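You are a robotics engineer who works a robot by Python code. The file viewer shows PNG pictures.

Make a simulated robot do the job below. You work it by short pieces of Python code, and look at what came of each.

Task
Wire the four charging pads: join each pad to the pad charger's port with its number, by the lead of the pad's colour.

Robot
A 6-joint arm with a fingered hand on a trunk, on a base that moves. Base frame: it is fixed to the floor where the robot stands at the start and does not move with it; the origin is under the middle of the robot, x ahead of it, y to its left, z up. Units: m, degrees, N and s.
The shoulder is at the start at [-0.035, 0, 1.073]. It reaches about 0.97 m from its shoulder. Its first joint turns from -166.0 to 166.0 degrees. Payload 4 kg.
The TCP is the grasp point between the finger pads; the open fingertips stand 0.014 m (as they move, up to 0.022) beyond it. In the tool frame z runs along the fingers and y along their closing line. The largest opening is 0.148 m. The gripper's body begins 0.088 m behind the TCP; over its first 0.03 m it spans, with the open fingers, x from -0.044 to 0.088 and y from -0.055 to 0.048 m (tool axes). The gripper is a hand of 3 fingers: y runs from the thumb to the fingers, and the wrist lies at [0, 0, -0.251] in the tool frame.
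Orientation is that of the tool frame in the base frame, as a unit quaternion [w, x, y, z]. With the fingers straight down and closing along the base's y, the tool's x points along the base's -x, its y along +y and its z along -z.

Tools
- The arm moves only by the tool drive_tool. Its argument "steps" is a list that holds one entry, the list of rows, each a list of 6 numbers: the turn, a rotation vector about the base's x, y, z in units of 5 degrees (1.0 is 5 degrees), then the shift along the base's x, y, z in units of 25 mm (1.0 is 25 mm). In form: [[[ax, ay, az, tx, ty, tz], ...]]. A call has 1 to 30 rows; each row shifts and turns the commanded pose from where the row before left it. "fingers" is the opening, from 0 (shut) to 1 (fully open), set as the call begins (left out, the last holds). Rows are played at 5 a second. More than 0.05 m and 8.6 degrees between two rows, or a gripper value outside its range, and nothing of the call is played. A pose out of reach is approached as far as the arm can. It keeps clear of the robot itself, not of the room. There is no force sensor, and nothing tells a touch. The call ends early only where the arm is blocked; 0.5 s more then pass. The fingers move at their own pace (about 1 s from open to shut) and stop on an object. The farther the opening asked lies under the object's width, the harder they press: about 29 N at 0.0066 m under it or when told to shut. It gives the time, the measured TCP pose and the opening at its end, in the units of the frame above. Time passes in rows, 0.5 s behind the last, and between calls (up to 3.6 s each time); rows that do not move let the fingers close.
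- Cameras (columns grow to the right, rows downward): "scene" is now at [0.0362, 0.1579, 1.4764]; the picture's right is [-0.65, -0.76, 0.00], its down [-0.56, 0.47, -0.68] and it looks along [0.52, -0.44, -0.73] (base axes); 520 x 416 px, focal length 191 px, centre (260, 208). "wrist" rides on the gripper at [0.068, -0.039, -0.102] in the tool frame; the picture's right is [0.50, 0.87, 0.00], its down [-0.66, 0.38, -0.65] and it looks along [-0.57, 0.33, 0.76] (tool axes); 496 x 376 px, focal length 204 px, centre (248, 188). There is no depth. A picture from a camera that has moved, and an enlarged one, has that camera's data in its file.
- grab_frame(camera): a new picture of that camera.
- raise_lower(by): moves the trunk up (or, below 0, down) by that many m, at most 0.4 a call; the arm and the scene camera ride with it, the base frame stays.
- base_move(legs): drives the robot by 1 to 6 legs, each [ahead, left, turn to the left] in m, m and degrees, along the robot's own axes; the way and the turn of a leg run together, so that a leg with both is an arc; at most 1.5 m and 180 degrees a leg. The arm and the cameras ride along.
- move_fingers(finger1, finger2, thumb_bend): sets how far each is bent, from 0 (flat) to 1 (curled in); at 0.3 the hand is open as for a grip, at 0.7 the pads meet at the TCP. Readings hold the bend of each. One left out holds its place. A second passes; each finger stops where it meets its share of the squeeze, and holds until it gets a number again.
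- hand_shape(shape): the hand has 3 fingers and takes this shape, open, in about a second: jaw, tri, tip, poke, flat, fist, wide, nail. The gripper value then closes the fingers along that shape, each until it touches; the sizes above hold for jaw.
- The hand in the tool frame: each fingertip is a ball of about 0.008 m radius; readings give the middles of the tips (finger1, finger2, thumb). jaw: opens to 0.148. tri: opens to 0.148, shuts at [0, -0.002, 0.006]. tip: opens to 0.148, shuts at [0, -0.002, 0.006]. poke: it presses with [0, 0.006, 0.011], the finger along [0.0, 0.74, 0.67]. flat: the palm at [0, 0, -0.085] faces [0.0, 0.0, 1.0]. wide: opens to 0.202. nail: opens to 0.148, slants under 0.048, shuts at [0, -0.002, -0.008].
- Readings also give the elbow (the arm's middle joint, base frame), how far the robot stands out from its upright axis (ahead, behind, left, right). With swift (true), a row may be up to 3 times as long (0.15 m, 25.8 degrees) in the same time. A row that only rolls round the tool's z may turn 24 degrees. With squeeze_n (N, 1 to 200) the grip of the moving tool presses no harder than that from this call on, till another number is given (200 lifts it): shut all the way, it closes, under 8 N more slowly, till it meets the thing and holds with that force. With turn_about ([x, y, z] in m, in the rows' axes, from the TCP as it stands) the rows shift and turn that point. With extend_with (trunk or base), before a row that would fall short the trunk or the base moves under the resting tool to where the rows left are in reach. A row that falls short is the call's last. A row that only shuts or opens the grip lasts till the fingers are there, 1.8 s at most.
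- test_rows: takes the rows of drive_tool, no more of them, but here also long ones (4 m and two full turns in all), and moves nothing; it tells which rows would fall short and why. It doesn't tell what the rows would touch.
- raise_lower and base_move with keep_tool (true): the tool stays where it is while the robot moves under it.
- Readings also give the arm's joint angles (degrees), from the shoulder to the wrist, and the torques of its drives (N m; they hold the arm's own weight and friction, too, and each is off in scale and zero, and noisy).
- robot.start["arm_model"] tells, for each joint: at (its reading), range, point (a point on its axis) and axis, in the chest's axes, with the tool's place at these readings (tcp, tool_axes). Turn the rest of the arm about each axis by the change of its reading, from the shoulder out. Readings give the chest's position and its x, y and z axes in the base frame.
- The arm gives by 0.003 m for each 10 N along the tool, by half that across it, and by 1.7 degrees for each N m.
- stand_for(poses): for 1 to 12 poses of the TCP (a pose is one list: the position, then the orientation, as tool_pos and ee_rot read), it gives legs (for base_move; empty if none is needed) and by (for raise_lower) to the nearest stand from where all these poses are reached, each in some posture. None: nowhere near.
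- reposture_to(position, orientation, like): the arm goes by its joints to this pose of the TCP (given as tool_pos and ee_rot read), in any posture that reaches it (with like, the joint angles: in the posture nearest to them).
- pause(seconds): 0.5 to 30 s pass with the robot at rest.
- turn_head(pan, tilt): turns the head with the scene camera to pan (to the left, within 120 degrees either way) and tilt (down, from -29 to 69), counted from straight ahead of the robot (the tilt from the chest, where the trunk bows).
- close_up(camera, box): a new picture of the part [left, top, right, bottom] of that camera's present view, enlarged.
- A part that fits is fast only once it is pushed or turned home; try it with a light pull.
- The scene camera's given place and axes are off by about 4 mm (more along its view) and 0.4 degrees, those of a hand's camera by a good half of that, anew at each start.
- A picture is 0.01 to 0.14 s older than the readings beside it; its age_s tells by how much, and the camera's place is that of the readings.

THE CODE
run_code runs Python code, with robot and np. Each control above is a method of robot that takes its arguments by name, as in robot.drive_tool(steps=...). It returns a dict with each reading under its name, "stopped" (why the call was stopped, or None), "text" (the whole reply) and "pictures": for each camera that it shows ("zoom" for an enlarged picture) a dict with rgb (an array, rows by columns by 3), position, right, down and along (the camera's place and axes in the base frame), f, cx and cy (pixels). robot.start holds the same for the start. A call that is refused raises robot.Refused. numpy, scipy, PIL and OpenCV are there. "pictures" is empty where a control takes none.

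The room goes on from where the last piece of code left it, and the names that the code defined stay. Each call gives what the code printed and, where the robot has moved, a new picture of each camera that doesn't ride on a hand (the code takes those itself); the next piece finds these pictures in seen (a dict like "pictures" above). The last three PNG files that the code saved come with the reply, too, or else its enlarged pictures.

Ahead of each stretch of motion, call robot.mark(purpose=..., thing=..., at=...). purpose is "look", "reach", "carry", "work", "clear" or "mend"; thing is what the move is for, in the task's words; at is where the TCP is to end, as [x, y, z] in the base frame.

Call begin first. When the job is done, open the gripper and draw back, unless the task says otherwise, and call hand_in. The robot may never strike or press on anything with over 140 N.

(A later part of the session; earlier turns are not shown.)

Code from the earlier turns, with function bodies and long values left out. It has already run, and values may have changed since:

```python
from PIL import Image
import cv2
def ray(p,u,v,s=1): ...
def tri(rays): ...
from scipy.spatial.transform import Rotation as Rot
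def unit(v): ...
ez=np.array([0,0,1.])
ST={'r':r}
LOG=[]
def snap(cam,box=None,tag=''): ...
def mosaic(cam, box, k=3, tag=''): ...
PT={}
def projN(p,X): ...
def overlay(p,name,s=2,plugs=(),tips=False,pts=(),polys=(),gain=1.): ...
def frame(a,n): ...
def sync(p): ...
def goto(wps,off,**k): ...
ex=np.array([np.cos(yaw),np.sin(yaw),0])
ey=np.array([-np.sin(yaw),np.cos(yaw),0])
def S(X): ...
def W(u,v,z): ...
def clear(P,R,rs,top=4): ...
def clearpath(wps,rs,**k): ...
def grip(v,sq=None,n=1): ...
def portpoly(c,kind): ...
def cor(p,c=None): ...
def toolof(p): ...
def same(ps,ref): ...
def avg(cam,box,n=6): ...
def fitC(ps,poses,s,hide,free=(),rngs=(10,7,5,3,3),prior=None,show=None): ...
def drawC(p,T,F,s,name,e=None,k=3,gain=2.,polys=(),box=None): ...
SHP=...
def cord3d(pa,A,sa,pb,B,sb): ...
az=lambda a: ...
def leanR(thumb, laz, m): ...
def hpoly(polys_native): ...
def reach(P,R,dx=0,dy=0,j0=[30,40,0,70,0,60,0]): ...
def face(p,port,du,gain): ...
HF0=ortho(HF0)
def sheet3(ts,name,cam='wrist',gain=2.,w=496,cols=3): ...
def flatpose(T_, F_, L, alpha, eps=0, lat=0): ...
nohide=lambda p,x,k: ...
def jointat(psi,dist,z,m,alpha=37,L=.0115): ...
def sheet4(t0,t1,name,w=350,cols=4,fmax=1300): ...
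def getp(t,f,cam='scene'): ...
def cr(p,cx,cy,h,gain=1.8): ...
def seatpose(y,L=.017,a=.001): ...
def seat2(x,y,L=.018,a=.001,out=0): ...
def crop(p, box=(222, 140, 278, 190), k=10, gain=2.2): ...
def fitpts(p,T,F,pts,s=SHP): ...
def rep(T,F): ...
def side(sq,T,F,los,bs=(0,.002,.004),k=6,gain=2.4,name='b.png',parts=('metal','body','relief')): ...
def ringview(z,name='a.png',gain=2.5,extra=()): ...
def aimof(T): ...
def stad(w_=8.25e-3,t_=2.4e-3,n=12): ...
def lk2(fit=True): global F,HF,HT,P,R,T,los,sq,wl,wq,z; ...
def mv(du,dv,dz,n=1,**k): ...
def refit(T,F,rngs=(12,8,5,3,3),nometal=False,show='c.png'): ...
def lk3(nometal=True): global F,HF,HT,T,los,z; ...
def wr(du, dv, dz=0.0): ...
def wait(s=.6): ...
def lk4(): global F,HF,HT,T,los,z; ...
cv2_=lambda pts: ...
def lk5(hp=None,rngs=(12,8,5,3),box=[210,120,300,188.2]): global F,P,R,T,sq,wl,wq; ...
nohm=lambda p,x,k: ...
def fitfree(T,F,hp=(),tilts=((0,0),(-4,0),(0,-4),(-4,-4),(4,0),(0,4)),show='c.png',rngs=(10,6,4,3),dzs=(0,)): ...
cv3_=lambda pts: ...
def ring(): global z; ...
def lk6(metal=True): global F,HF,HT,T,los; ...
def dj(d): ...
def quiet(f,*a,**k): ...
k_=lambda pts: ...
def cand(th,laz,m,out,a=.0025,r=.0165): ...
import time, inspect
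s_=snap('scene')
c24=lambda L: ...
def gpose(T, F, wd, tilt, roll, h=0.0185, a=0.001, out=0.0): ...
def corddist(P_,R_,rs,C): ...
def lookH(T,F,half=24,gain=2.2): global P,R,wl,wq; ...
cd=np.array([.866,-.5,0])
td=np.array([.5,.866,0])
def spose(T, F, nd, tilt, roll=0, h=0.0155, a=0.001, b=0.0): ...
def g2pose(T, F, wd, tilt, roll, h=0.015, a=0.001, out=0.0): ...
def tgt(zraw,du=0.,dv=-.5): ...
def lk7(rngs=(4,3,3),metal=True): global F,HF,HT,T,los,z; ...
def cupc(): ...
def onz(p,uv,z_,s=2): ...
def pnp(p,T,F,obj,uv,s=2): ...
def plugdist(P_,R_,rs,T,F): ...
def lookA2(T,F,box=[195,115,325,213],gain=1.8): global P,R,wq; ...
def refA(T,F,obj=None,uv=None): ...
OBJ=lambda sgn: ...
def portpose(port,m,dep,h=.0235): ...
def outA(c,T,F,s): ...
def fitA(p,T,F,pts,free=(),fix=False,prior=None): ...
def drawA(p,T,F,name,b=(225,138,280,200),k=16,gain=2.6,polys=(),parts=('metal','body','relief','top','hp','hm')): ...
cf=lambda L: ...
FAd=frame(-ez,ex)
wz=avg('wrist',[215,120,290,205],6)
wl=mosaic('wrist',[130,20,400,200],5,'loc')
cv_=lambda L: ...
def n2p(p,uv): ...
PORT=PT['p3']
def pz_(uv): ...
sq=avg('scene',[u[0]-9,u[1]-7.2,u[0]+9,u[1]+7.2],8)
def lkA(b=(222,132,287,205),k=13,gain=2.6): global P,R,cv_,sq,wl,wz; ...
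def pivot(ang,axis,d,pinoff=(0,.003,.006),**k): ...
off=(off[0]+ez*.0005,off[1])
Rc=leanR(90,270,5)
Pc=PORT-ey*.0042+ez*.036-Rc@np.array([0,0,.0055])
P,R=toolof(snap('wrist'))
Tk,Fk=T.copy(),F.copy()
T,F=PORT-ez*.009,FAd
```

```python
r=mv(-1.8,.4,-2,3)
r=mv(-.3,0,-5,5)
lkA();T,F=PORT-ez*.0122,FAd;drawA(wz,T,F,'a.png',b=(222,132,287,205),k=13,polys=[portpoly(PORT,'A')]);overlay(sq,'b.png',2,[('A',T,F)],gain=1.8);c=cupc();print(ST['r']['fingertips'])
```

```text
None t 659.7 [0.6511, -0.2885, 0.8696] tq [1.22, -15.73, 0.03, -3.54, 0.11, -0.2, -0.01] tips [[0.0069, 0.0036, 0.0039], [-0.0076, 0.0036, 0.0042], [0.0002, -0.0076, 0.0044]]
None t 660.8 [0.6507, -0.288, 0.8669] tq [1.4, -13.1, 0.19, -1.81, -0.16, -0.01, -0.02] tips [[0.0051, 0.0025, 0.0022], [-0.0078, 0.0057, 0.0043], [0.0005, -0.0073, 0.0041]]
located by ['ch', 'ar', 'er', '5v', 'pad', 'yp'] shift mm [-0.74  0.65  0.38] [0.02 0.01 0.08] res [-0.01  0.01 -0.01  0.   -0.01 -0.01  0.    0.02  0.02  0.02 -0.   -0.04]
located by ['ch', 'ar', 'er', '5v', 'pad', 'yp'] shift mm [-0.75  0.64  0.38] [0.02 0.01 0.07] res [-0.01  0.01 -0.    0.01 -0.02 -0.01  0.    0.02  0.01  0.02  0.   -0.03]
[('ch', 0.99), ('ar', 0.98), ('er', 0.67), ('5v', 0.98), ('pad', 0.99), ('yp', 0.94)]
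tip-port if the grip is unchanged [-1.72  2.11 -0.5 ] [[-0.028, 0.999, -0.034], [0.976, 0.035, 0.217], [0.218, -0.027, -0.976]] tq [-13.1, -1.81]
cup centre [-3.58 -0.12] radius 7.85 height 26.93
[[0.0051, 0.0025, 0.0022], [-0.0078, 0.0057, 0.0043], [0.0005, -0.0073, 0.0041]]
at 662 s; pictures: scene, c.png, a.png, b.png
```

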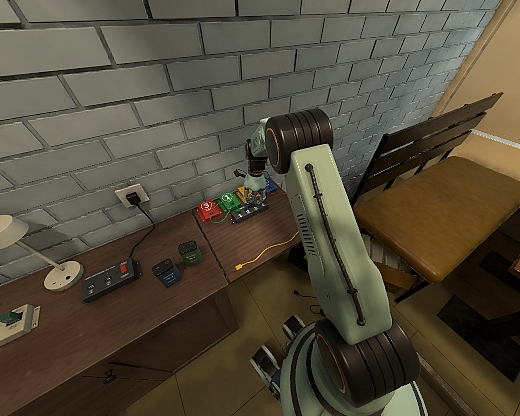

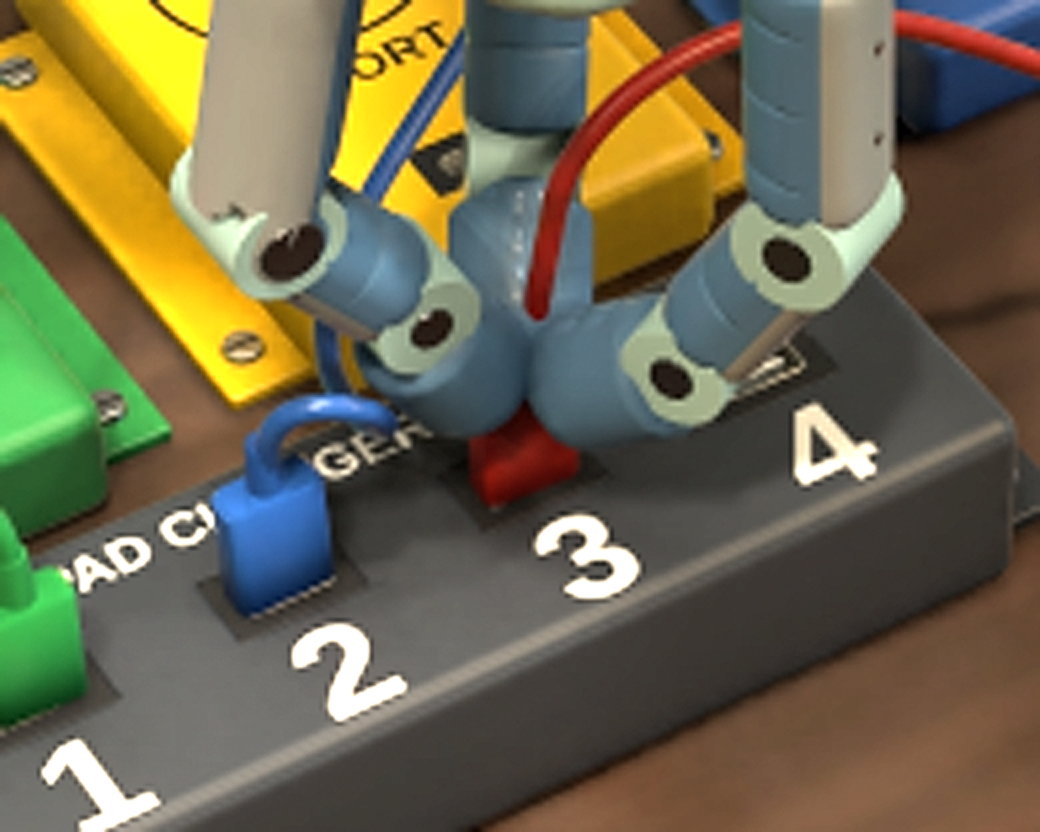

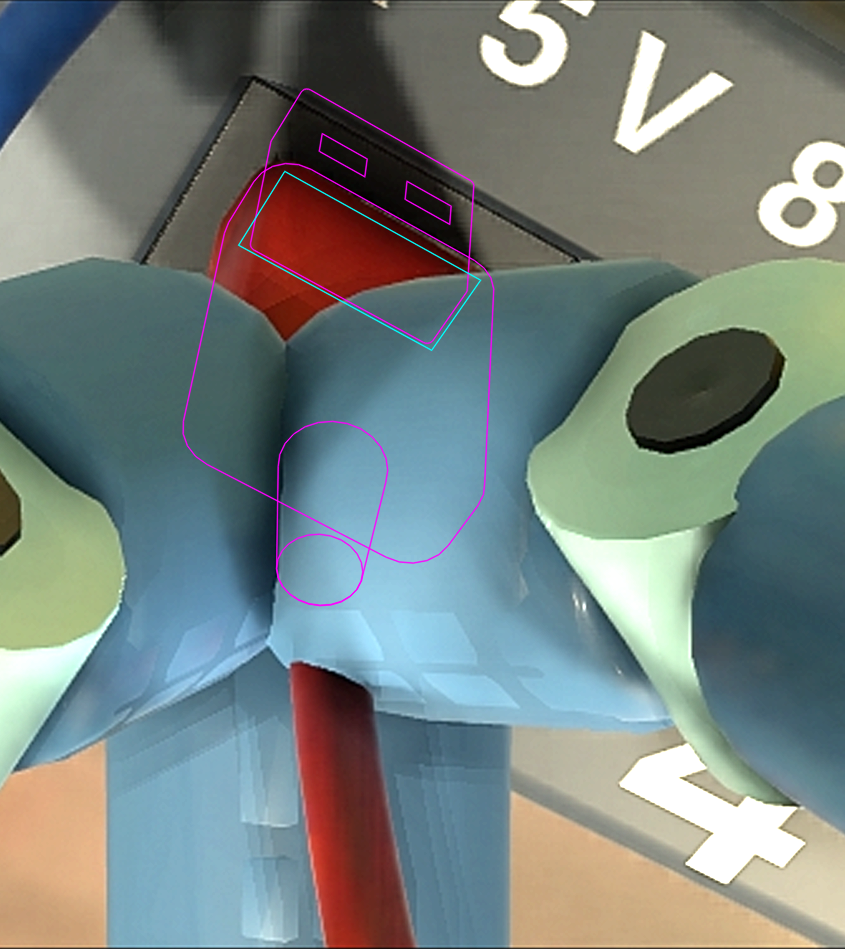

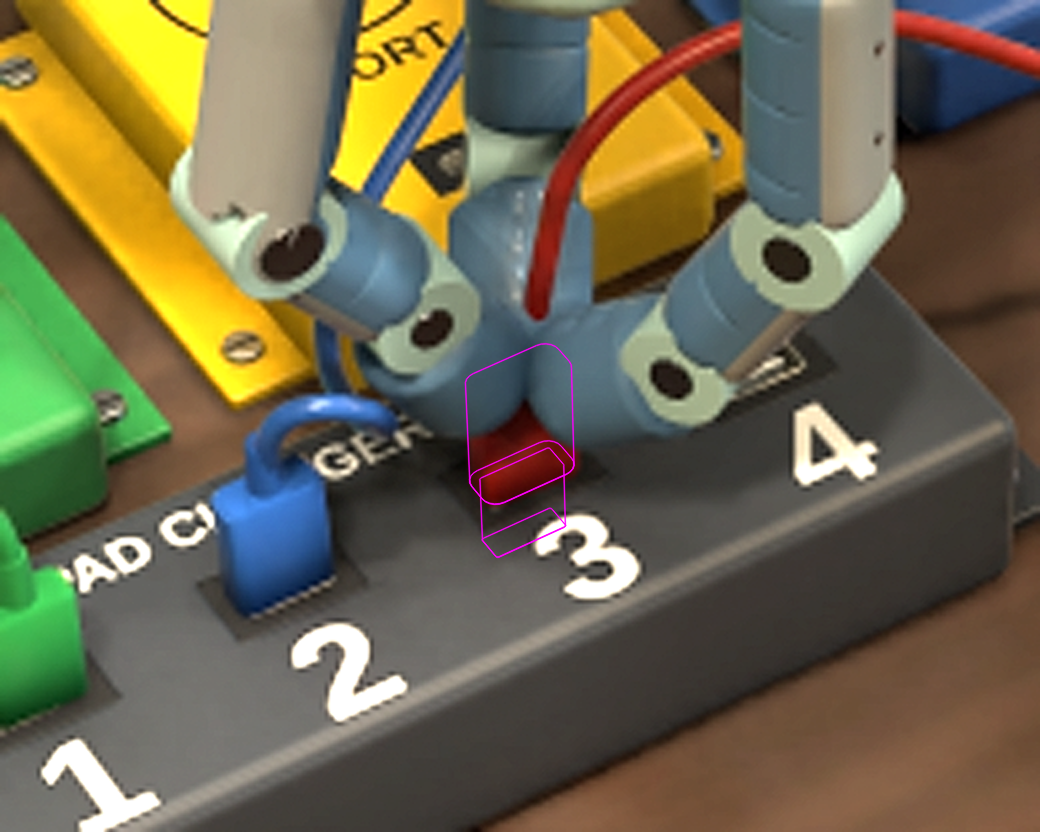

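```python
robot.mark(purpose='clear',thing='red lead USB-A plug',at=(P+ez*.06).tolist())
r=mv(1.5,0,6,3)
r=grip(.2,6,3)
off=sync(snap('wrist'))
r=goto([(PORT+ez*.07-ey*.004,leanR(90,270,3)),(PORT+ez*.125-ey*.02-ex*.02,leanR(100,270,0))],off,vmax=.02,amax=5)
r=robot.pause(seconds=.5);ST['r']=r
u=projN(cor(s_),PT['p2']+ez*.012);sm=avg('scene',[u[0]-13,u[1]-10.4,u[0]+13,u[1]+10.4],16)
Image.fromarray(np.hstack([face(sm,PT[n],-.00375,1.8) for n in ('p1','p2','p3')])).save('a.png');overlay(sm,'b.png',2,gain=1.6)
u=projN(cor(s_),W(.68,-.29,.82));sq3=avg('scene',[u[0]-50,u[1]-40,u[0]+50,u[1]+40],2);Image.fromarray(cv2.resize(np.clip(sq3['rgb']*1.4,0,255).astype(np.uint8),None,fx=2,fy=2,interpolation=cv2.INTER_CUBIC)).save('c.png')
```

```text
None t 662.9 [0.6508, -0.2877, 0.8685] tq [2.3, -17.87, 0.24, -5.87, -0.03, -0.33, 0.03] tips [[0.0051, 0.0025, 0.0022], [-0.0078, 0.0057, 0.0043], [0.0005, -0.0073, 0.0041]]
None t 664.3 pos [0.6523, -0.29, 0.865] width 0.0294 bend [0.62, 0.62, 0.62] tips [[0.0198, 0.0123, 0.0054], [-0.0193, 0.0115, 0.0054], [-0.0007, -0.0226, 0.0055]] tq [1.35, -21.7, 0.01, -6.59, 0.41, 0.01, 0.02]
rows 6 t 665.9 pos [ 0.6288 -0.3035  0.9637] err mm [ 1. -1. -1.] deg [ 0.06  0.03 -0.29] j [24.1, 28.4, 0.0, 81.2, 4.7, 61.4, 61.8] tq [1.77, -18.71, -0.05, -7.1, 0.01, -0.03, 0.05] bend [0.62, 0.62, 0.63] tips [[0.0198, 0.0123, 0.0054], [-0.0193, 0.0115, 0.0054], [-0.0007, -0.0226, 0.0055]]
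at 666 s; pictures: scene, a.png, b.png, c.png
```

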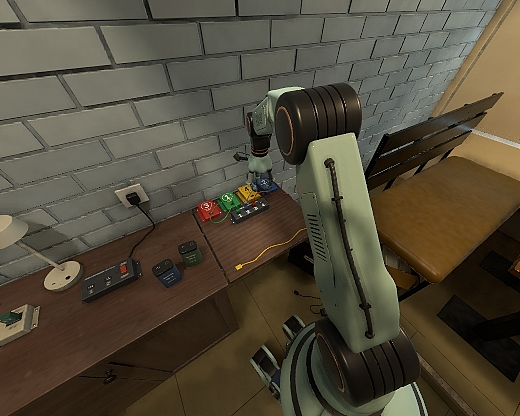

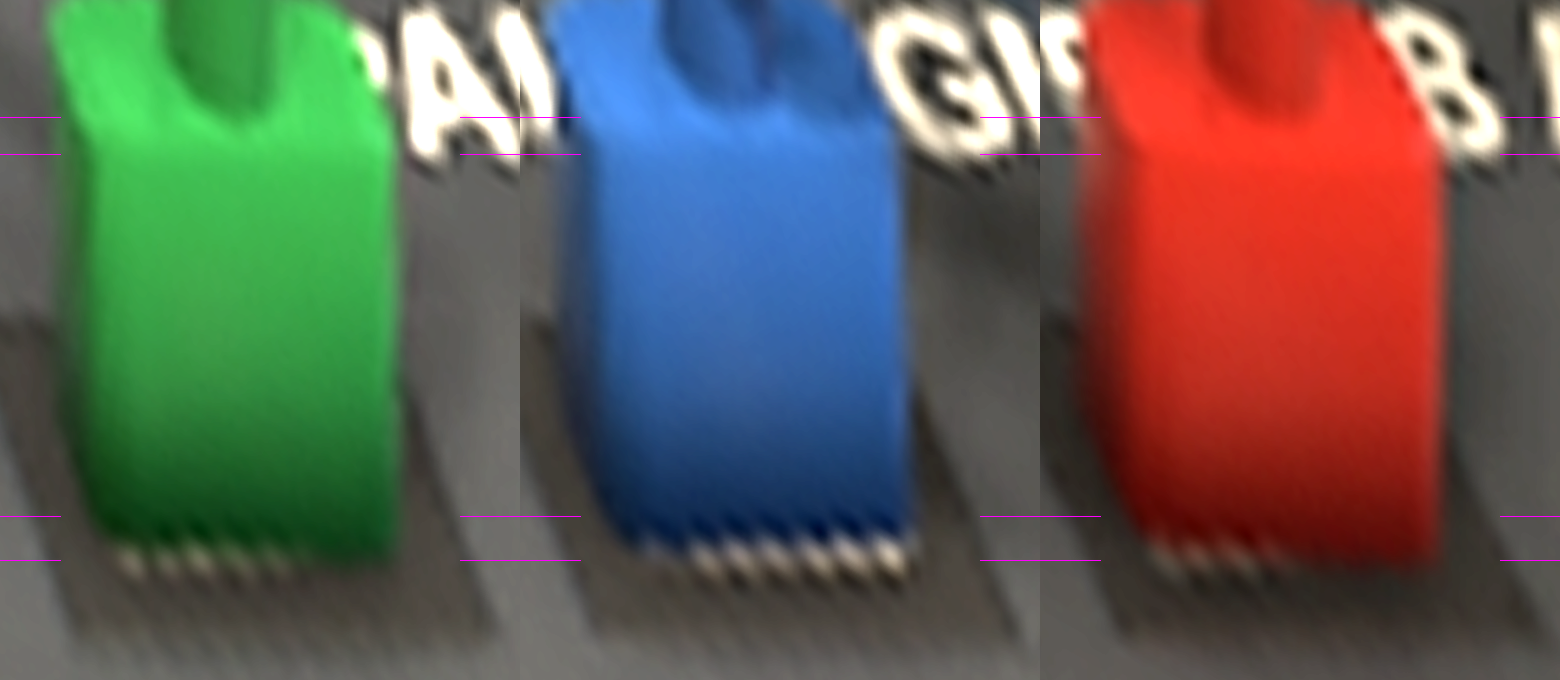

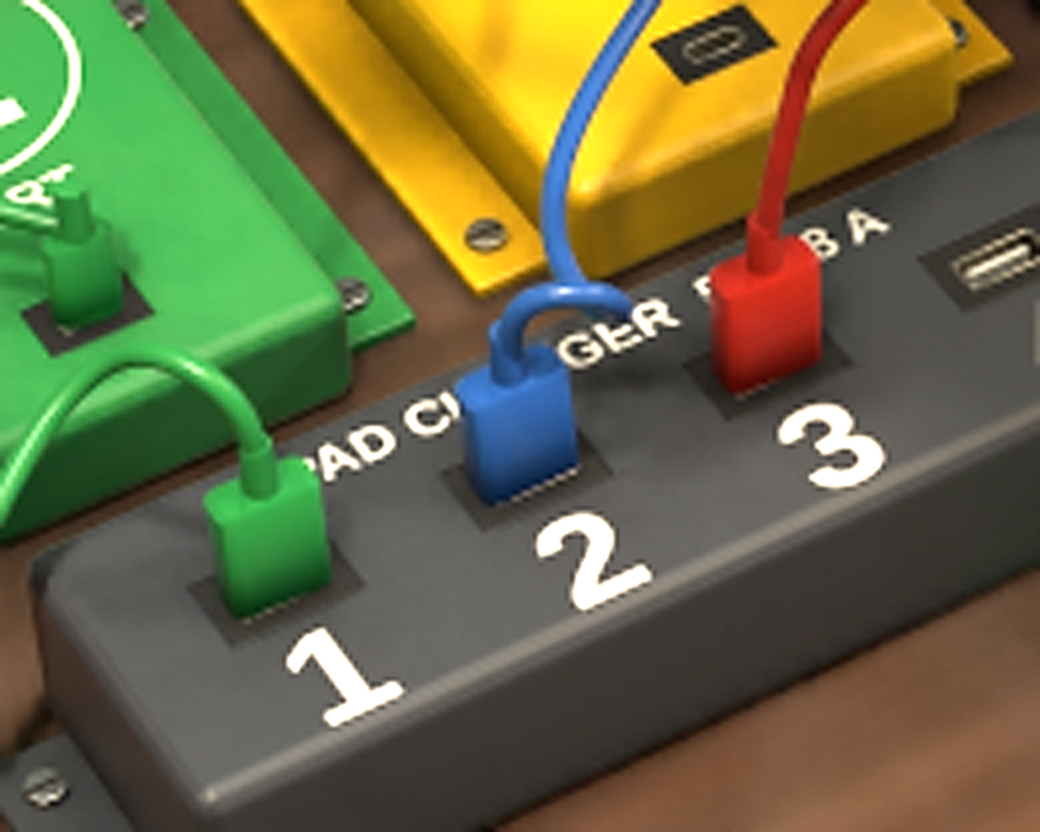

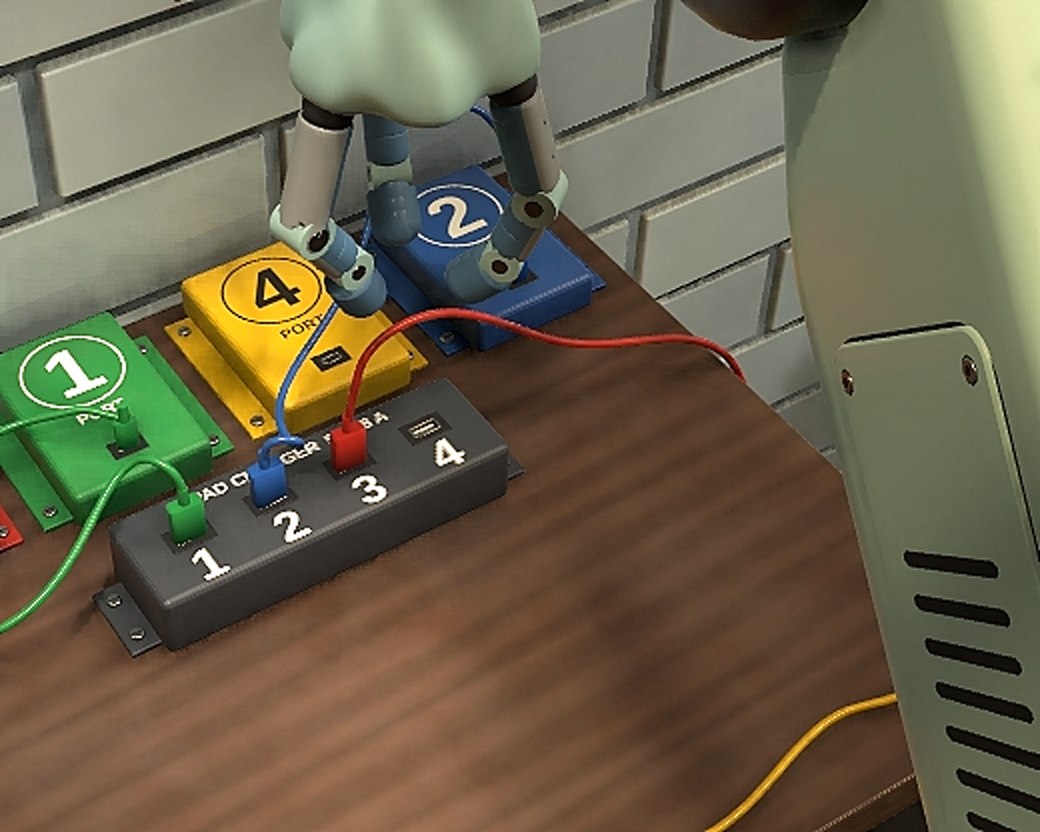

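```python
print(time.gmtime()[3:5])
off=sync(snap('wrist'))
robot.mark(purpose='reach',thing='red lead USB-C plug',at=W(.635,-.445,.76).tolist())
r=goto([(W(.65,-.36,.93),leanR(128,270,2)),(W(.635,-.455,.85),leanR(150,270,6))],off,vmax=.025,amax=6,fingers=.13)
r=robot.pause(seconds=.5);ST['r']=r
for i in range(3): snap('wrist');LOG.pop()
w_=snap('wrist');wl=mosaic('wrist',[130,20,400,200],5,'loc');overlay(wl,'a.png',1,gain=1.5)
u=projN(cor(s_),W(.65,-.40,.80));sq3=avg('scene',[u[0]-30,u[1]-24,u[0]+30,u[1]+24],3);Image.fromarray(cv2.resize(np.clip(sq3['rgb']*1.4,0,255).astype(np.uint8),None,fx=2,fy=2,interpolation=cv2.INTER_CUBIC)).save('c.png')
```

```text
(10, 17)
rows 11 t 669.3 pos [ 0.5667 -0.5365  0.8504] err mm [-0.5 -3.  -1.4] deg [ 0.05 -0.07 -0.16] j [46.6, 54.4, 0.0, 55.1, 12.9, 68.0, -14.0] tq [3.14, -23.64, 0.1, -6.96, 0.04, 0.05, -0.03] bend [0.65, 0.65, 0.65] tips [[0.0149, 0.0091, 0.0053], [-0.0152, 0.0096, 0.0057], [0.0003, -0.0165, 0.0064]]
at 670 s; pictures: scene, a.png, c.png
```

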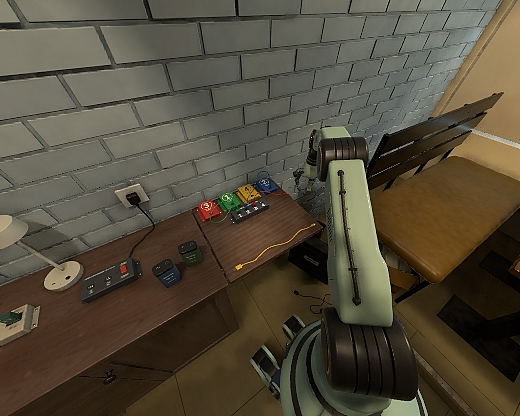

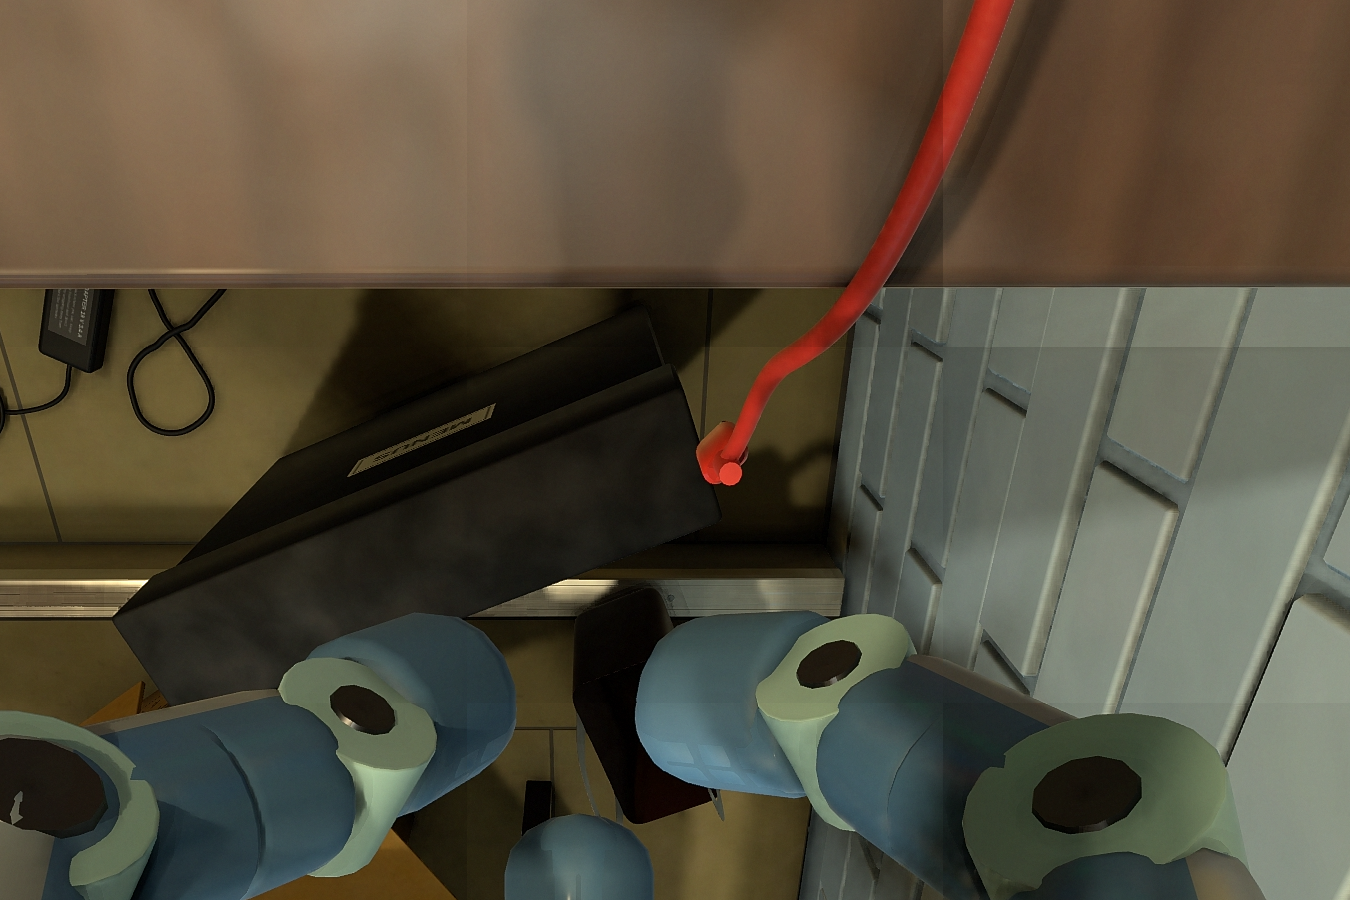

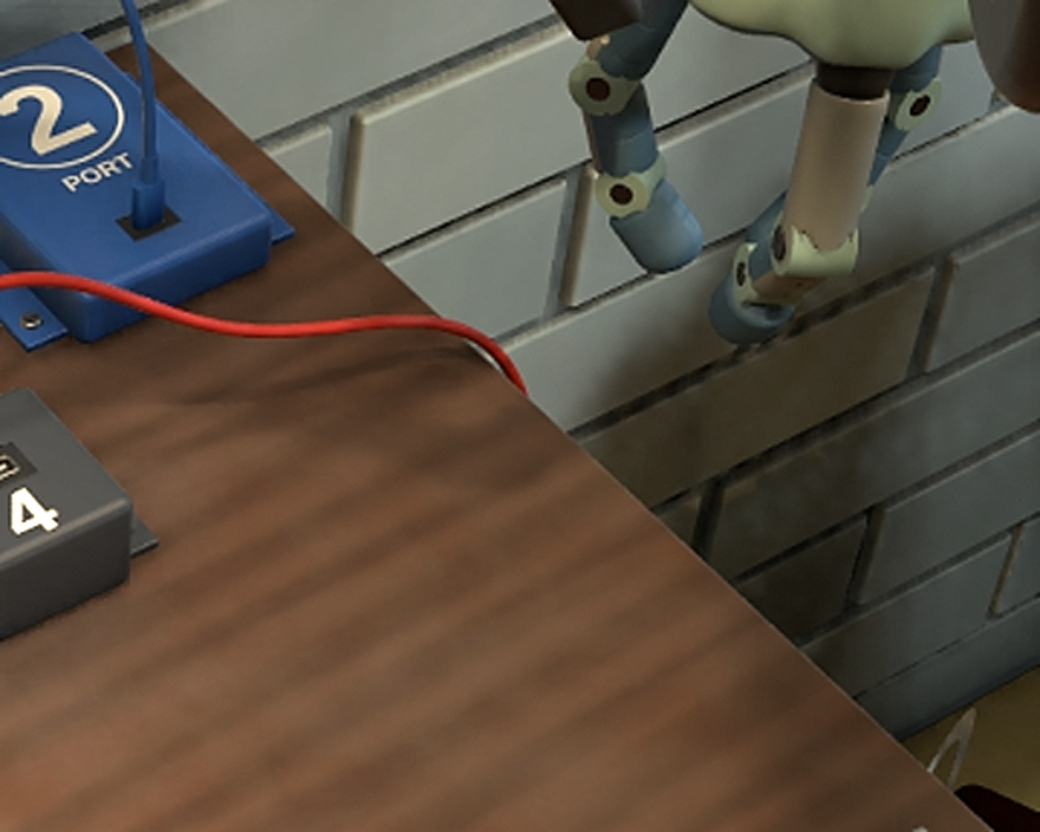

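```python
b=(258,96,294,123);k=28
wq=avg('wrist',[258,96,294,123.3],8);same([wq],wl);P,R=toolof(wl)
Image.fromarray(crop(wq,b,k,1.7)).save('a.png');cv_=lambda L:[(b[0]+x/k,b[1]+y/k) for x,y in L]
A=[(760,395),(790,358),(830,330),(865,285),(900,225),(940,145),(990,10)]
B=[(0,282),(60,277),(130,295),(200,322),(270,332),(340,325),(410,321),(460,329),(495,350),(515,378),(535,420),(550,460)]
RC=cord3d(wl,A,1,sq3,B,2)
o,d=ray(cor(wl),730,473,1)
for L in (.2,.21,.22,.23,.24): print(L,S(o+d*L).round(4))
```

```text
(760, 395) [ 0.6654 -0.4274  0.7625] 0.0 263
(790, 358) [ 0.666  -0.4177  0.7848] 0.05 238
(830, 330) [ 0.669  -0.4119  0.7976] 0.05 218
(865, 285) [ 0.6705 -0.4052  0.8084] 0.03 198
(900, 225) [ 0.6717 -0.3982  0.8162] 0.03 184
(940, 145) [ 0.6733 -0.3903  0.8221] 0.03 170
(990, 10) [ 0.6742 -0.3793  0.8288] 0.1 155
0.2 [ 0.6607 -0.4402  0.765 ]
0.21 [ 0.662  -0.4427  0.7554]
0.22 [ 0.6633 -0.4452  0.7459]
0.23 [ 0.6646 -0.4478  0.7363]
0.24 [ 0.6659 -0.4503  0.7267]
at 670 s; pictures: a.png
```

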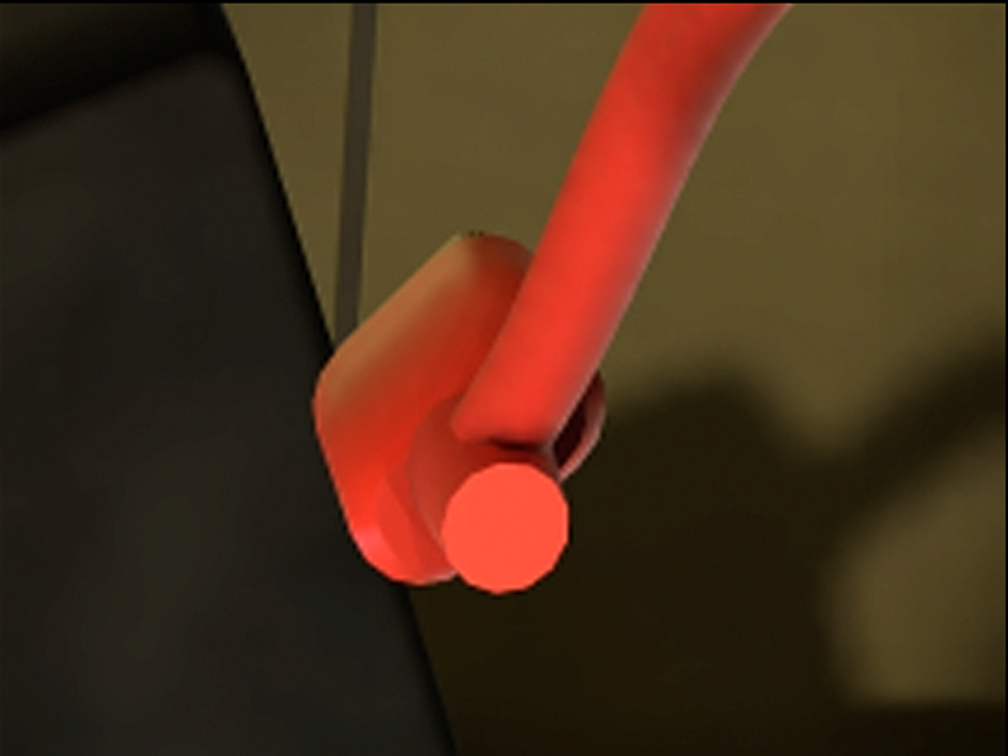

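```python
pts={'body':cv_([(470,233),(445,247),(390,300),(330,365),(314,400),(322,450),(350,535),(375,570),(415,584),(450,576),(500,236),(525,250),(600,375),(605,405),(597,438),(570,470)]),
     'relief':cv_([(413,440),(408,485),(425,525),(452,570),(500,593),(545,577),(567,535),(562,485),(435,408)])}
F0=frame(-ez,az(135));T0=o+d*.225-ez*.032
T,F=fitpts(wq,T0,F0,pts);T,F=fitpts(wq,T,F,pts);drawC(wq,T,F,SHP,'c.png',k=5,gain=1.7)
print('tip',S(T).round(4),'axis',S(F[:,2]).round(3),'wide az',np.degrees(np.arctan2(*S(F[:,0])[[1,0]])).round(1),'top',S(T-F[:,2]*.0327).round(4))
```

```text
rms 0.81
rms 0.81
tip [ 0.664  -0.4468  0.7084] axis [-0.002  0.001 -1.   ] wide az -134.6 top [ 0.664  -0.4468  0.7411]
at 670 s; pictures: c.png
```

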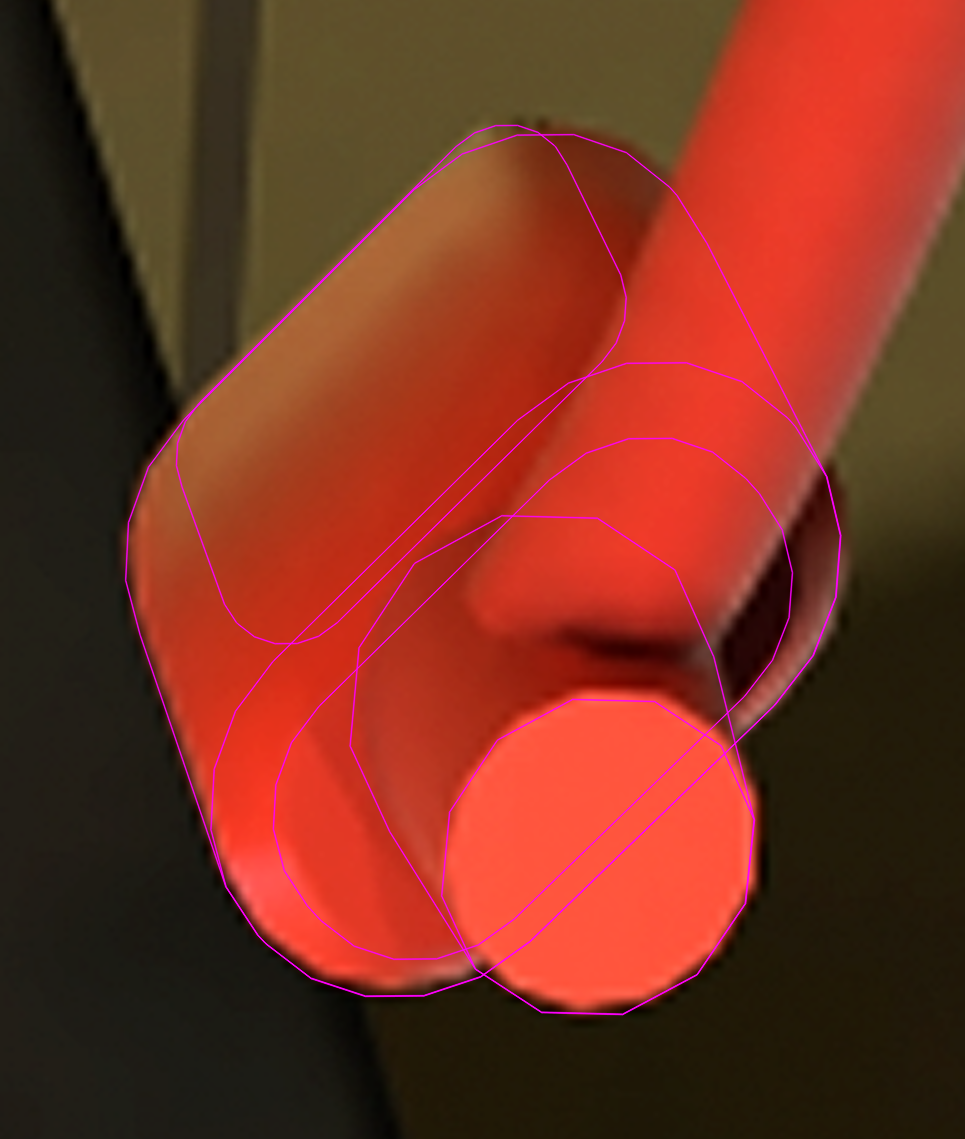

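```python
Jc=T+ez*.0235;CORD=np.r_[[Jc],[W(.6652,-.435,.748)],RC[:5]]
def cpose(T,th,laz,m,h=.0158,a=.004,out=0.):
    R_=leanR(th,laz,m);return T+ez*h-R_@cd*a-ey*out-R_[:,2]*.0055,R_
for th in (118,123,128):
  for m,laz in ((10,310),(14,310),(18,310)):
    P_,R_=cpose(T,th,laz,m)
    print(th,m,laz,[(float(a),b) for a,b,c in clear(P_,R_,[.017]*3,2)],[(float(a),b) for a,b in corddist(P_,R_,[.017]*3,CORD)],[(float(a),b) for a,b in corddist(P_,R_,[.010]*3,CORD)][:1],reach(P_,R_,j0=[45,60,0,50,10,60,10]))
```

```text
118 10 310 [(-0.9, 'mj2'), (9.1, 'pl2')] [(3.2, 'dj2'), (4.5, 'cap2')] [(-1.0, 'dj2')] ([43.0, 85.0, 0.0, 12.0, 9.0, 86.0, 25.0], np.float64(0.005))
118 14 310 [(2.2, 'mj2'), (10.4, 'l2')] [(1.3, 'dj2'), (2.2, 'mj2')] [(-2.4, 'dj2')] ([43.0, 85.0, 0.0, 12.0, 10.0, 86.0, 25.0], np.float64(0.069))
118 18 310 [(5.4, 'mj2'), (11.7, 'l2')] [(-0.5, 'dj2'), (0.4, 'mj2')] [(-3.7, 'dj2')] ([43.0, 85.0, 0.0, 12.0, 11.0, 87.0, 25.0], np.float64(0.133))
123 10 310 [(1.3, 'mj2'), (11.0, 'pl2')] [(4.5, 'dj2'), (5.1, 'cap2')] [(-0.3, 'cap2')] ([43.0, 85.0, 0.0, 12.0, 9.0, 86.0, 20.0], np.float64(0.006))
123 14 310 [(4.4, 'mj2'), (12.0, 'l2')] [(2.8, 'dj2'), (3.9, 'cap2')] [(-1.3, 'cap2')] ([43.0, 85.0, 0.0, 12.0, 10.0, 86.0, 20.0], np.float64(0.07))
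123 18 310 [(7.6, 'mj2'), (13.5, 'l2')] [(1.2, 'dj2'), (2.7, 'cap2')] [(-2.2, 'cap2')] ([43.0, 85.0, 0.0, 12.0, 11.0, 87.0, 20.0], np.float64(0.134))
128 10 310 [(3.8, 'mj2'), (12.8, 'l2')] [(5.7, 'cap2'), (5.8, 'dj2')] [(0.3, 'cap2')] ([43.0, 85.0, 0.0, 12.0, 9.0, 86.0, 15.0], np.float64(0.007))
128 14 310 [(6.9, 'mj2'), (13.9, 'l2')] [(4.3, 'dj2'), (4.6, 'cap2')] [(-0.6, 'cap2')] ([43.0, 85.0, 0.0, 12.0, 10.0, 86.0, 15.0], np.float64(0.071))
128 18 310 [(10.1, 'mj2'), (15.4, 'l2')] [(2.9, 'dj2'), (3.5, 'cap2')] [(-1.4, 'cap2')] ([43.0, 85.0, 0.0, 12.0, 11.0, 87.0, 15.0], np.float64(0.136))
at 670 s; pictures: none, as the robot has not moved
```

```python
for th in (123,128):
  for m,laz in ((7,270),(10,270),(13,270),(10,285)):
    P_,R_=cpose(T,th,laz,m)
    print(th,m,laz,[(float(a),b) for a,b,c in clear(P_,R_,[.017]*3,2)],[(float(a),b) for a,b in corddist(P_,R_,[.017]*3,CORD)],[(float(a),b) for a,b in corddist(P_,R_,[.010]*3,CORD)][:1],reach(P_,R_,j0=[45,60,0,50,10,60,10]))
```

```text
123 7 270 [(0.5, 'mj2'), (9.8, 'pl2')] [(6.8, 'cap2'), (7.3, 'dj2')] [(1.3, 'cap2')] ([44.0, 71.0, 0.0, 41.0, 14.0, 66.0, 15.0], np.float64(0.0))
123 10 270 [(3.4, 'mj2'), (13.0, 'l2')] [(6.3, 'cap2'), (6.8, 'dj2')] [(1.0, 'cap2')] ([45.0, 74.0, 0.0, 36.0, 16.0, 71.0, 14.0], np.float64(0.0))
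123 13 270 [(6.3, 'mj2'), (14.2, 'l2')] [(5.8, 'cap2'), (6.4, 'dj2')] [(0.7, 'cap2')] ([45.0, 78.0, 0.0, 28.0, 18.0, 77.0, 14.0], np.float64(0.0))
123 10 285 [(3.1, 'mj2'), (12.4, 'l2')] [(5.7, 'cap2'), (5.7, 'dj2')] [(0.5, 'cap2')] ([44.0, 77.0, 0.0, 28.0, 13.0, 76.0, 16.0], np.float64(0.0))
128 7 270 [(3.0, 'mj2'), (11.9, 'pl2')] [(7.4, 'cap2'), (8.6, 'dj2')] [(1.8, 'cap2')] ([44.0, 71.0, 0.0, 41.0, 14.0, 66.0, 10.0], np.float64(0.0))
128 10 270 [(5.8, 'mj2'), (14.9, 'l2')] [(7.0, 'cap2'), (8.2, 'dj2')] [(1.6, 'cap2')] ([45.0, 74.0, 0.0, 35.0, 16.0, 71.0, 9.0], np.float64(0.0))
128 13 270 [(8.7, 'mj2'), (16.2, 'l2')] [(6.6, 'cap2'), (8.0, 'dj2')] [(1.4, 'cap2')] ([45.0, 78.0, 0.0, 27.0, 18.0, 77.0, 9.0], np.float64(0.0))
128 10 285 [(5.6, 'mj2'), (14.3, 'l2')] [(6.4, 'cap2'), (7.2, 'dj2')] [(1.0, 'cap2')] ([44.0, 77.0, 0.0, 28.0, 13.0, 76.0, 11.0], np.float64(0.0))
at 670 s; pictures: none, as the robot has not moved
```

```python
T1,F1,wq1=T.copy(),F.copy(),wq
Pg,Rg=cpose(T,124,275,11);Pp=Pg-Rg[:,2]*.028
off=sync(wl)
wps=[(Pg-Rg[:,2]*.06-ey*.004,Rg),(Pp,Rg)]
print(clearpath([(p_+off[0],off[1]@r_) for p_,r_ in wps],[.017]*3),corddist(Pp,Rg,[.017]*3,CORD))
r=goto(wps,off,vmax=.015,amax=6)
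cv_=lookH(T,F,gain=1.8)
```

```text
[(np.float64(9.1), 'mj2', 'shelf', 6), (np.float64(18.4), 'l2', 'shelf', 5), (np.float64(26.6), 'dj2', 'shelf', 4)] [(np.float64(6.1), 'tip2'), (np.float64(7.0), 'cap2')]
rows 7 t 671.6 pos [ 0.5963 -0.5391  0.7571] err mm [ 0.6 -0.6 -1.2] deg [-0.11 -0.01 -0.01] j [45.2, 74.2, 0.0, 30.1, 15.3, 76.8, 13.9] tq [4.12, -25.39, 0.04, -7.25, 0.08, 0.17, 0.0] bend [0.65, 0.65, 0.65] tips [[0.0149, 0.0091, 0.0053], [-0.0152, 0.0096, 0.0057], [0.0003, -0.0165, 0.0064]]
box [215, 123, 278, 171] k 15
at 672 s; pictures: scene, a.png
```

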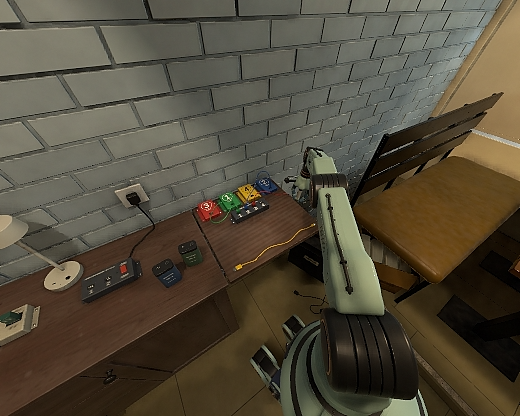

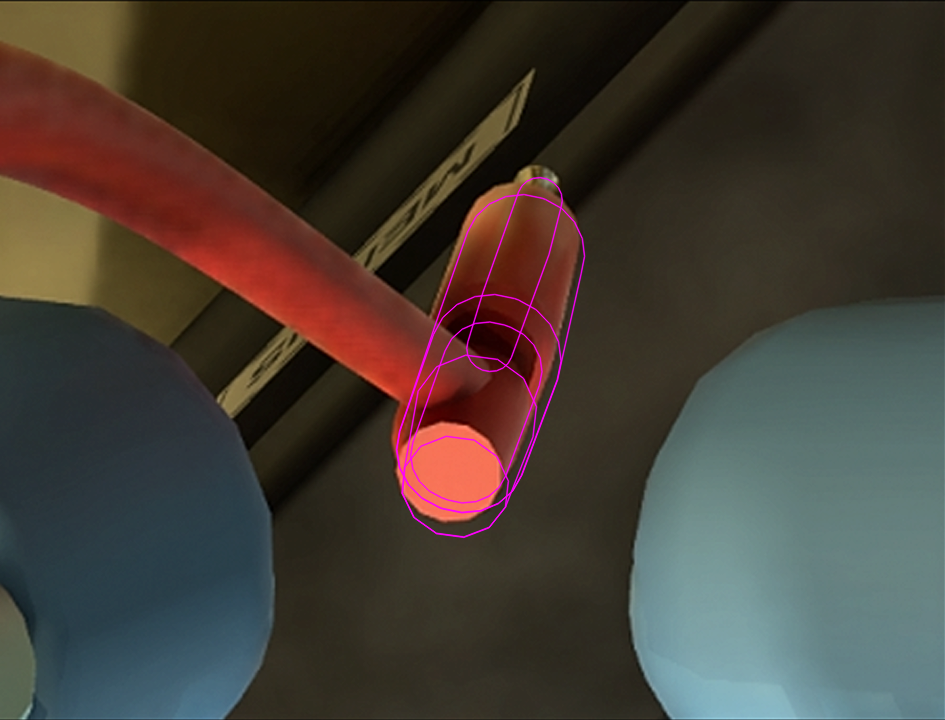

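```python
pts={'body':cv_([(490,190),(470,212),(445,280),(400,410),(393,440),(565,205),(579,235),(572,290),(556,365),(530,440)]),
     'metal':cv_([(535,165),(520,172),(552,170),(561,188)]),
     'relief':cv_([(398,470),(405,495),(425,515),(452,521),(480,513),(500,490),(520,440),(532,395)])}
T,F=fitpts(wq,T1,F1,pts);T,F=fitpts(wq,T,F,pts)
X1=T1-F1[:,2]*.0327;X2=T-F[:,2]*.0327
x,e=tri([(cor(wq1)['position'],unit(X1-cor(wq1)['position'])),(cor(wq)['position'],unit(X2-cor(wq)['position']))]);print(S(X1).round(4),S(X2).round(4),S(x).round(4),e,S(F[:,2]).round(3),np.degrees(np.arctan2(*S(F[:,0])[[1,0]])))
los=unit(X2-cor(wq)['position']);Xt=X2+los*np.clip(((x-X2)@los+.002)/2,0,.003);T=Xt-ez*.0327;F=frame(-ez,F[:,1]);print(S(T))
Pg,Rg=cpose(T,124,275,11);print(clear(Pg,Rg,[.017]*3,2))
r=goto([(Pg,Rg)],sync(wl),vmax=.008,amax=4)
cv_=lookH(T,F,gain=1.8);print('tips in plug',[(F.T@(P+R@t_-T)*1000).round(1).tolist() for t_ in wq['tips']],'err',S(P-Pg)*1000,clear(P,R,[.017]*3,2))
```

```text
rms 0.72
rms 0.72
[ 0.664  -0.4468  0.7411] [ 0.664  -0.4463  0.7405] [ 0.664  -0.4466  0.7407] [0.00032686821281926787, 0.0003268682128191369] [ 0.004 -0.001 -1.   ] -133.90796258592084
[ 0.6637 -0.4466  0.7069]
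[(np.float64(4.6), 'mj2', 'shelf'), (np.float64(14.2), 'l2', 'shelf')]
rows 4 t 672.7 pos [ 0.5962 -0.5351  0.7286] err mm [ 0.  -0.9 -1.4] deg [-0.13  0.07  0.08] j [44.6, 76.8, 0.0, 29.3, 15.5, 74.9, 14.0] tq [3.97, -26.24, 0.0, -6.8, 0.17, -0.04, -0.05] bend [0.65, 0.65, 0.65] tips [[0.0149, 0.0091, 0.0053], [-0.0152, 0.0096, 0.0057], [0.0003, -0.0165, 0.0064]]
box [214, 146, 277, 194] k 15
tips in plug [[-10.0, -12.4, -16.2], [19.3, -6.4, -13.0], [-1.0, 15.6, -18.1]] err [0.1672 1.3346 1.0289] [(np.float64(3.3), 'mj2', 'shelf'), (np.float64(12.5), 'l2', 'shelf')]
at 673 s; pictures: scene, a.png
```

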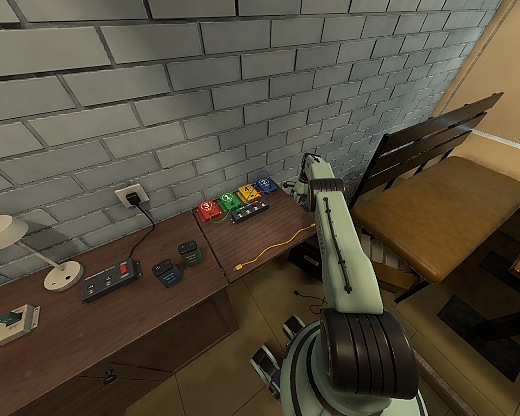

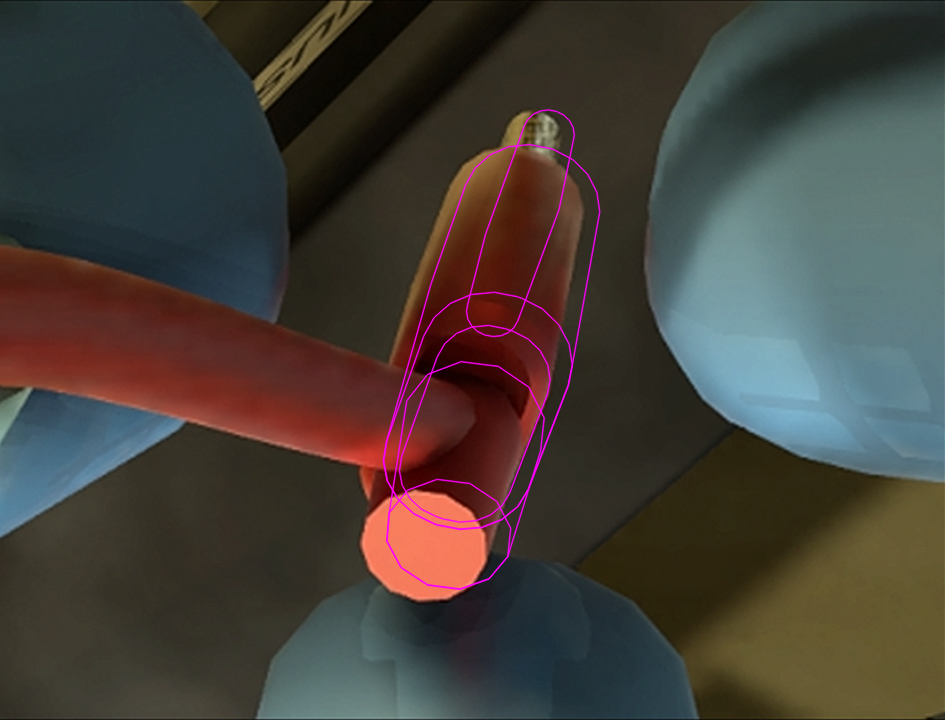

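```python
r=grip(0.0,6,7)
F=Rot.from_rotvec(R@td*np.radians(-8)).as_matrix()@R@HF0;F=frame(unit(R@(np.array([0,0,1])-cd*.15)),R@td);T=P+R@(cd*.004+np.array([0,0,.0055]))+F[:,2]*.016
cv_=lookH(T,F,gain=1.8)
```

```text
None t 674.7 pos [0.596, -0.5352, 0.7289] width 0.0024 bend [0.68, 0.7, 0.69] tips [[0.0096, 0.0057, 0.0059], [-0.007, 0.0038, 0.0056], [-0.0011, -0.0089, 0.0059]] tq [3.83, -25.65, 0.34, -7.1, 0.18, 0.09, -0.01]
box [214, 144, 277, 192] k 15
at 675 s; pictures: scene, a.png
```

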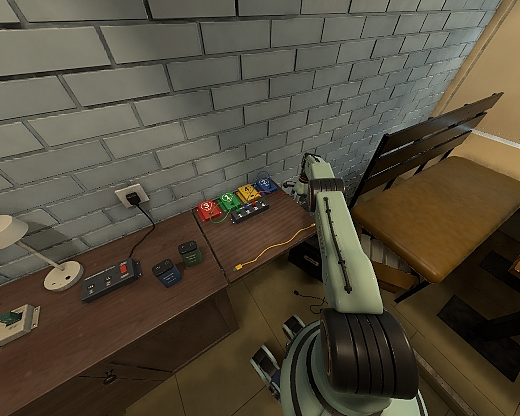

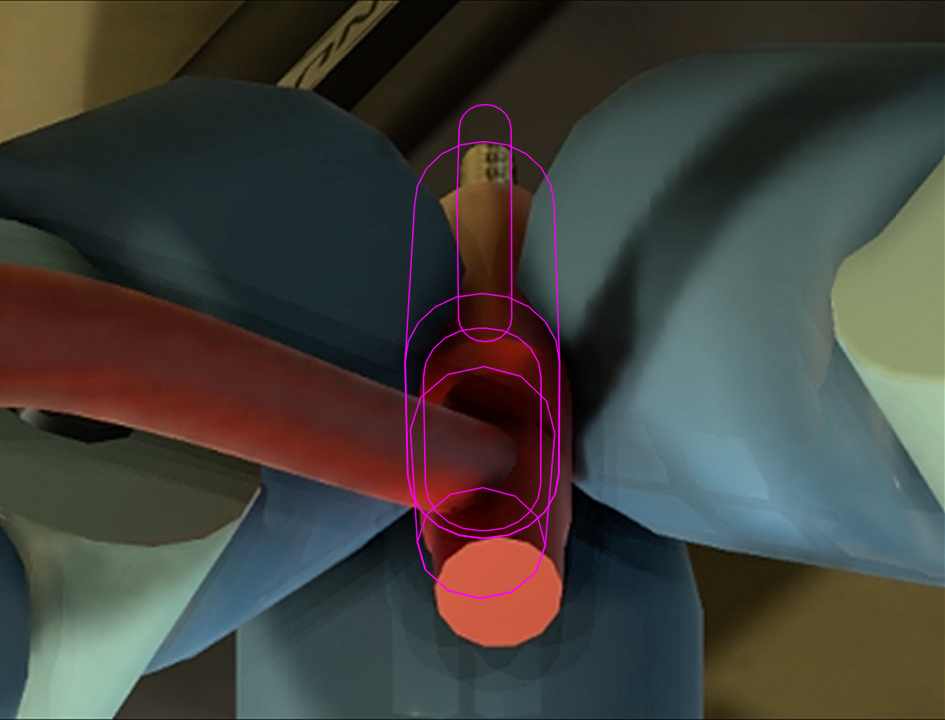

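```python
HPOLY=[cv_([(0,140),(185,72),(315,88),(385,132),(430,185),(455,235),(467,275),(455,305),(425,345),(415,400),(415,510),(150,680),(0,700)]),
       cv_([(945,42),(740,43),(640,70),(572,122),(530,200),(517,270),(525,300),(560,350),(572,400),(576,490),(660,540),(945,590)]),
       cv_([(415,395),(470,415),(510,435),(515,460),(490,490),(440,515),(415,505)])]
pts={'body':cv_([(445,195),(465,186),(490,183),(515,186),(530,194),(572,420),(571,510),(566,540)]),
     'metal':cv_([(463,165),(470,148),(488,142),(508,148),(516,168)]),
     'relief':cv_([(436,590),(445,622),(470,642),(500,646),(535,636),(557,610),(563,570),(424,530)])}
T,F=fitpts(wq,T,F,pts);T,F=fitpts(wq,T,F,pts)
(po,),_=fitC([wq],[(T,F)],SHP,hpoly(HPOLY),rngs=(4,3,3),show=['c.png']);T,F=po
rep(T,F);HT=R.T@(T-P);HF=R.T@F;print(HF.round(2))
PORT=PT['rpad'];SLOT=PORT.copy();FB=frame(-ez,-ex) if HF[:,0]@cd>0 else frame(-ez,ex)
Rf=Rot.from_matrix(FB@HF.T).as_matrix();Pf=PORT+ez*.035-Rf@HT
print(S(Pf),S(Rf[:,2]),np.degrees(np.arctan2(*S(-Rf[:,1])[[1,0]])),reach(Pf,Rf,j0=[0,50,0,60,0,60,-140]))
```

```text
rms 0.65
rms 0.65
med res 0.27 n 252 {}
tip cam,thin,down [ 1.29  0.22 19.15] tilt to cam, to f1 [-8.8 -1. ] roll -0.5 tips [[2.0, 9.3, -13.9], [-11.2, -0.7, -12.0], [0.2, -8.7, -13.3]]
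[[ 0.85  0.51 -0.14]
 [-0.5   0.86  0.06]
 [ 0.15  0.02  0.99]]
[ 0.7568 -0.0133  0.8779] [-0.0177 -0.153  -0.9881] -30.169217518037318 ([-0.0, 47.0, 0.0, 59.0, -9.0, 67.0, -138.0], np.float64(0.0))
at 675 s; pictures: c.png
```

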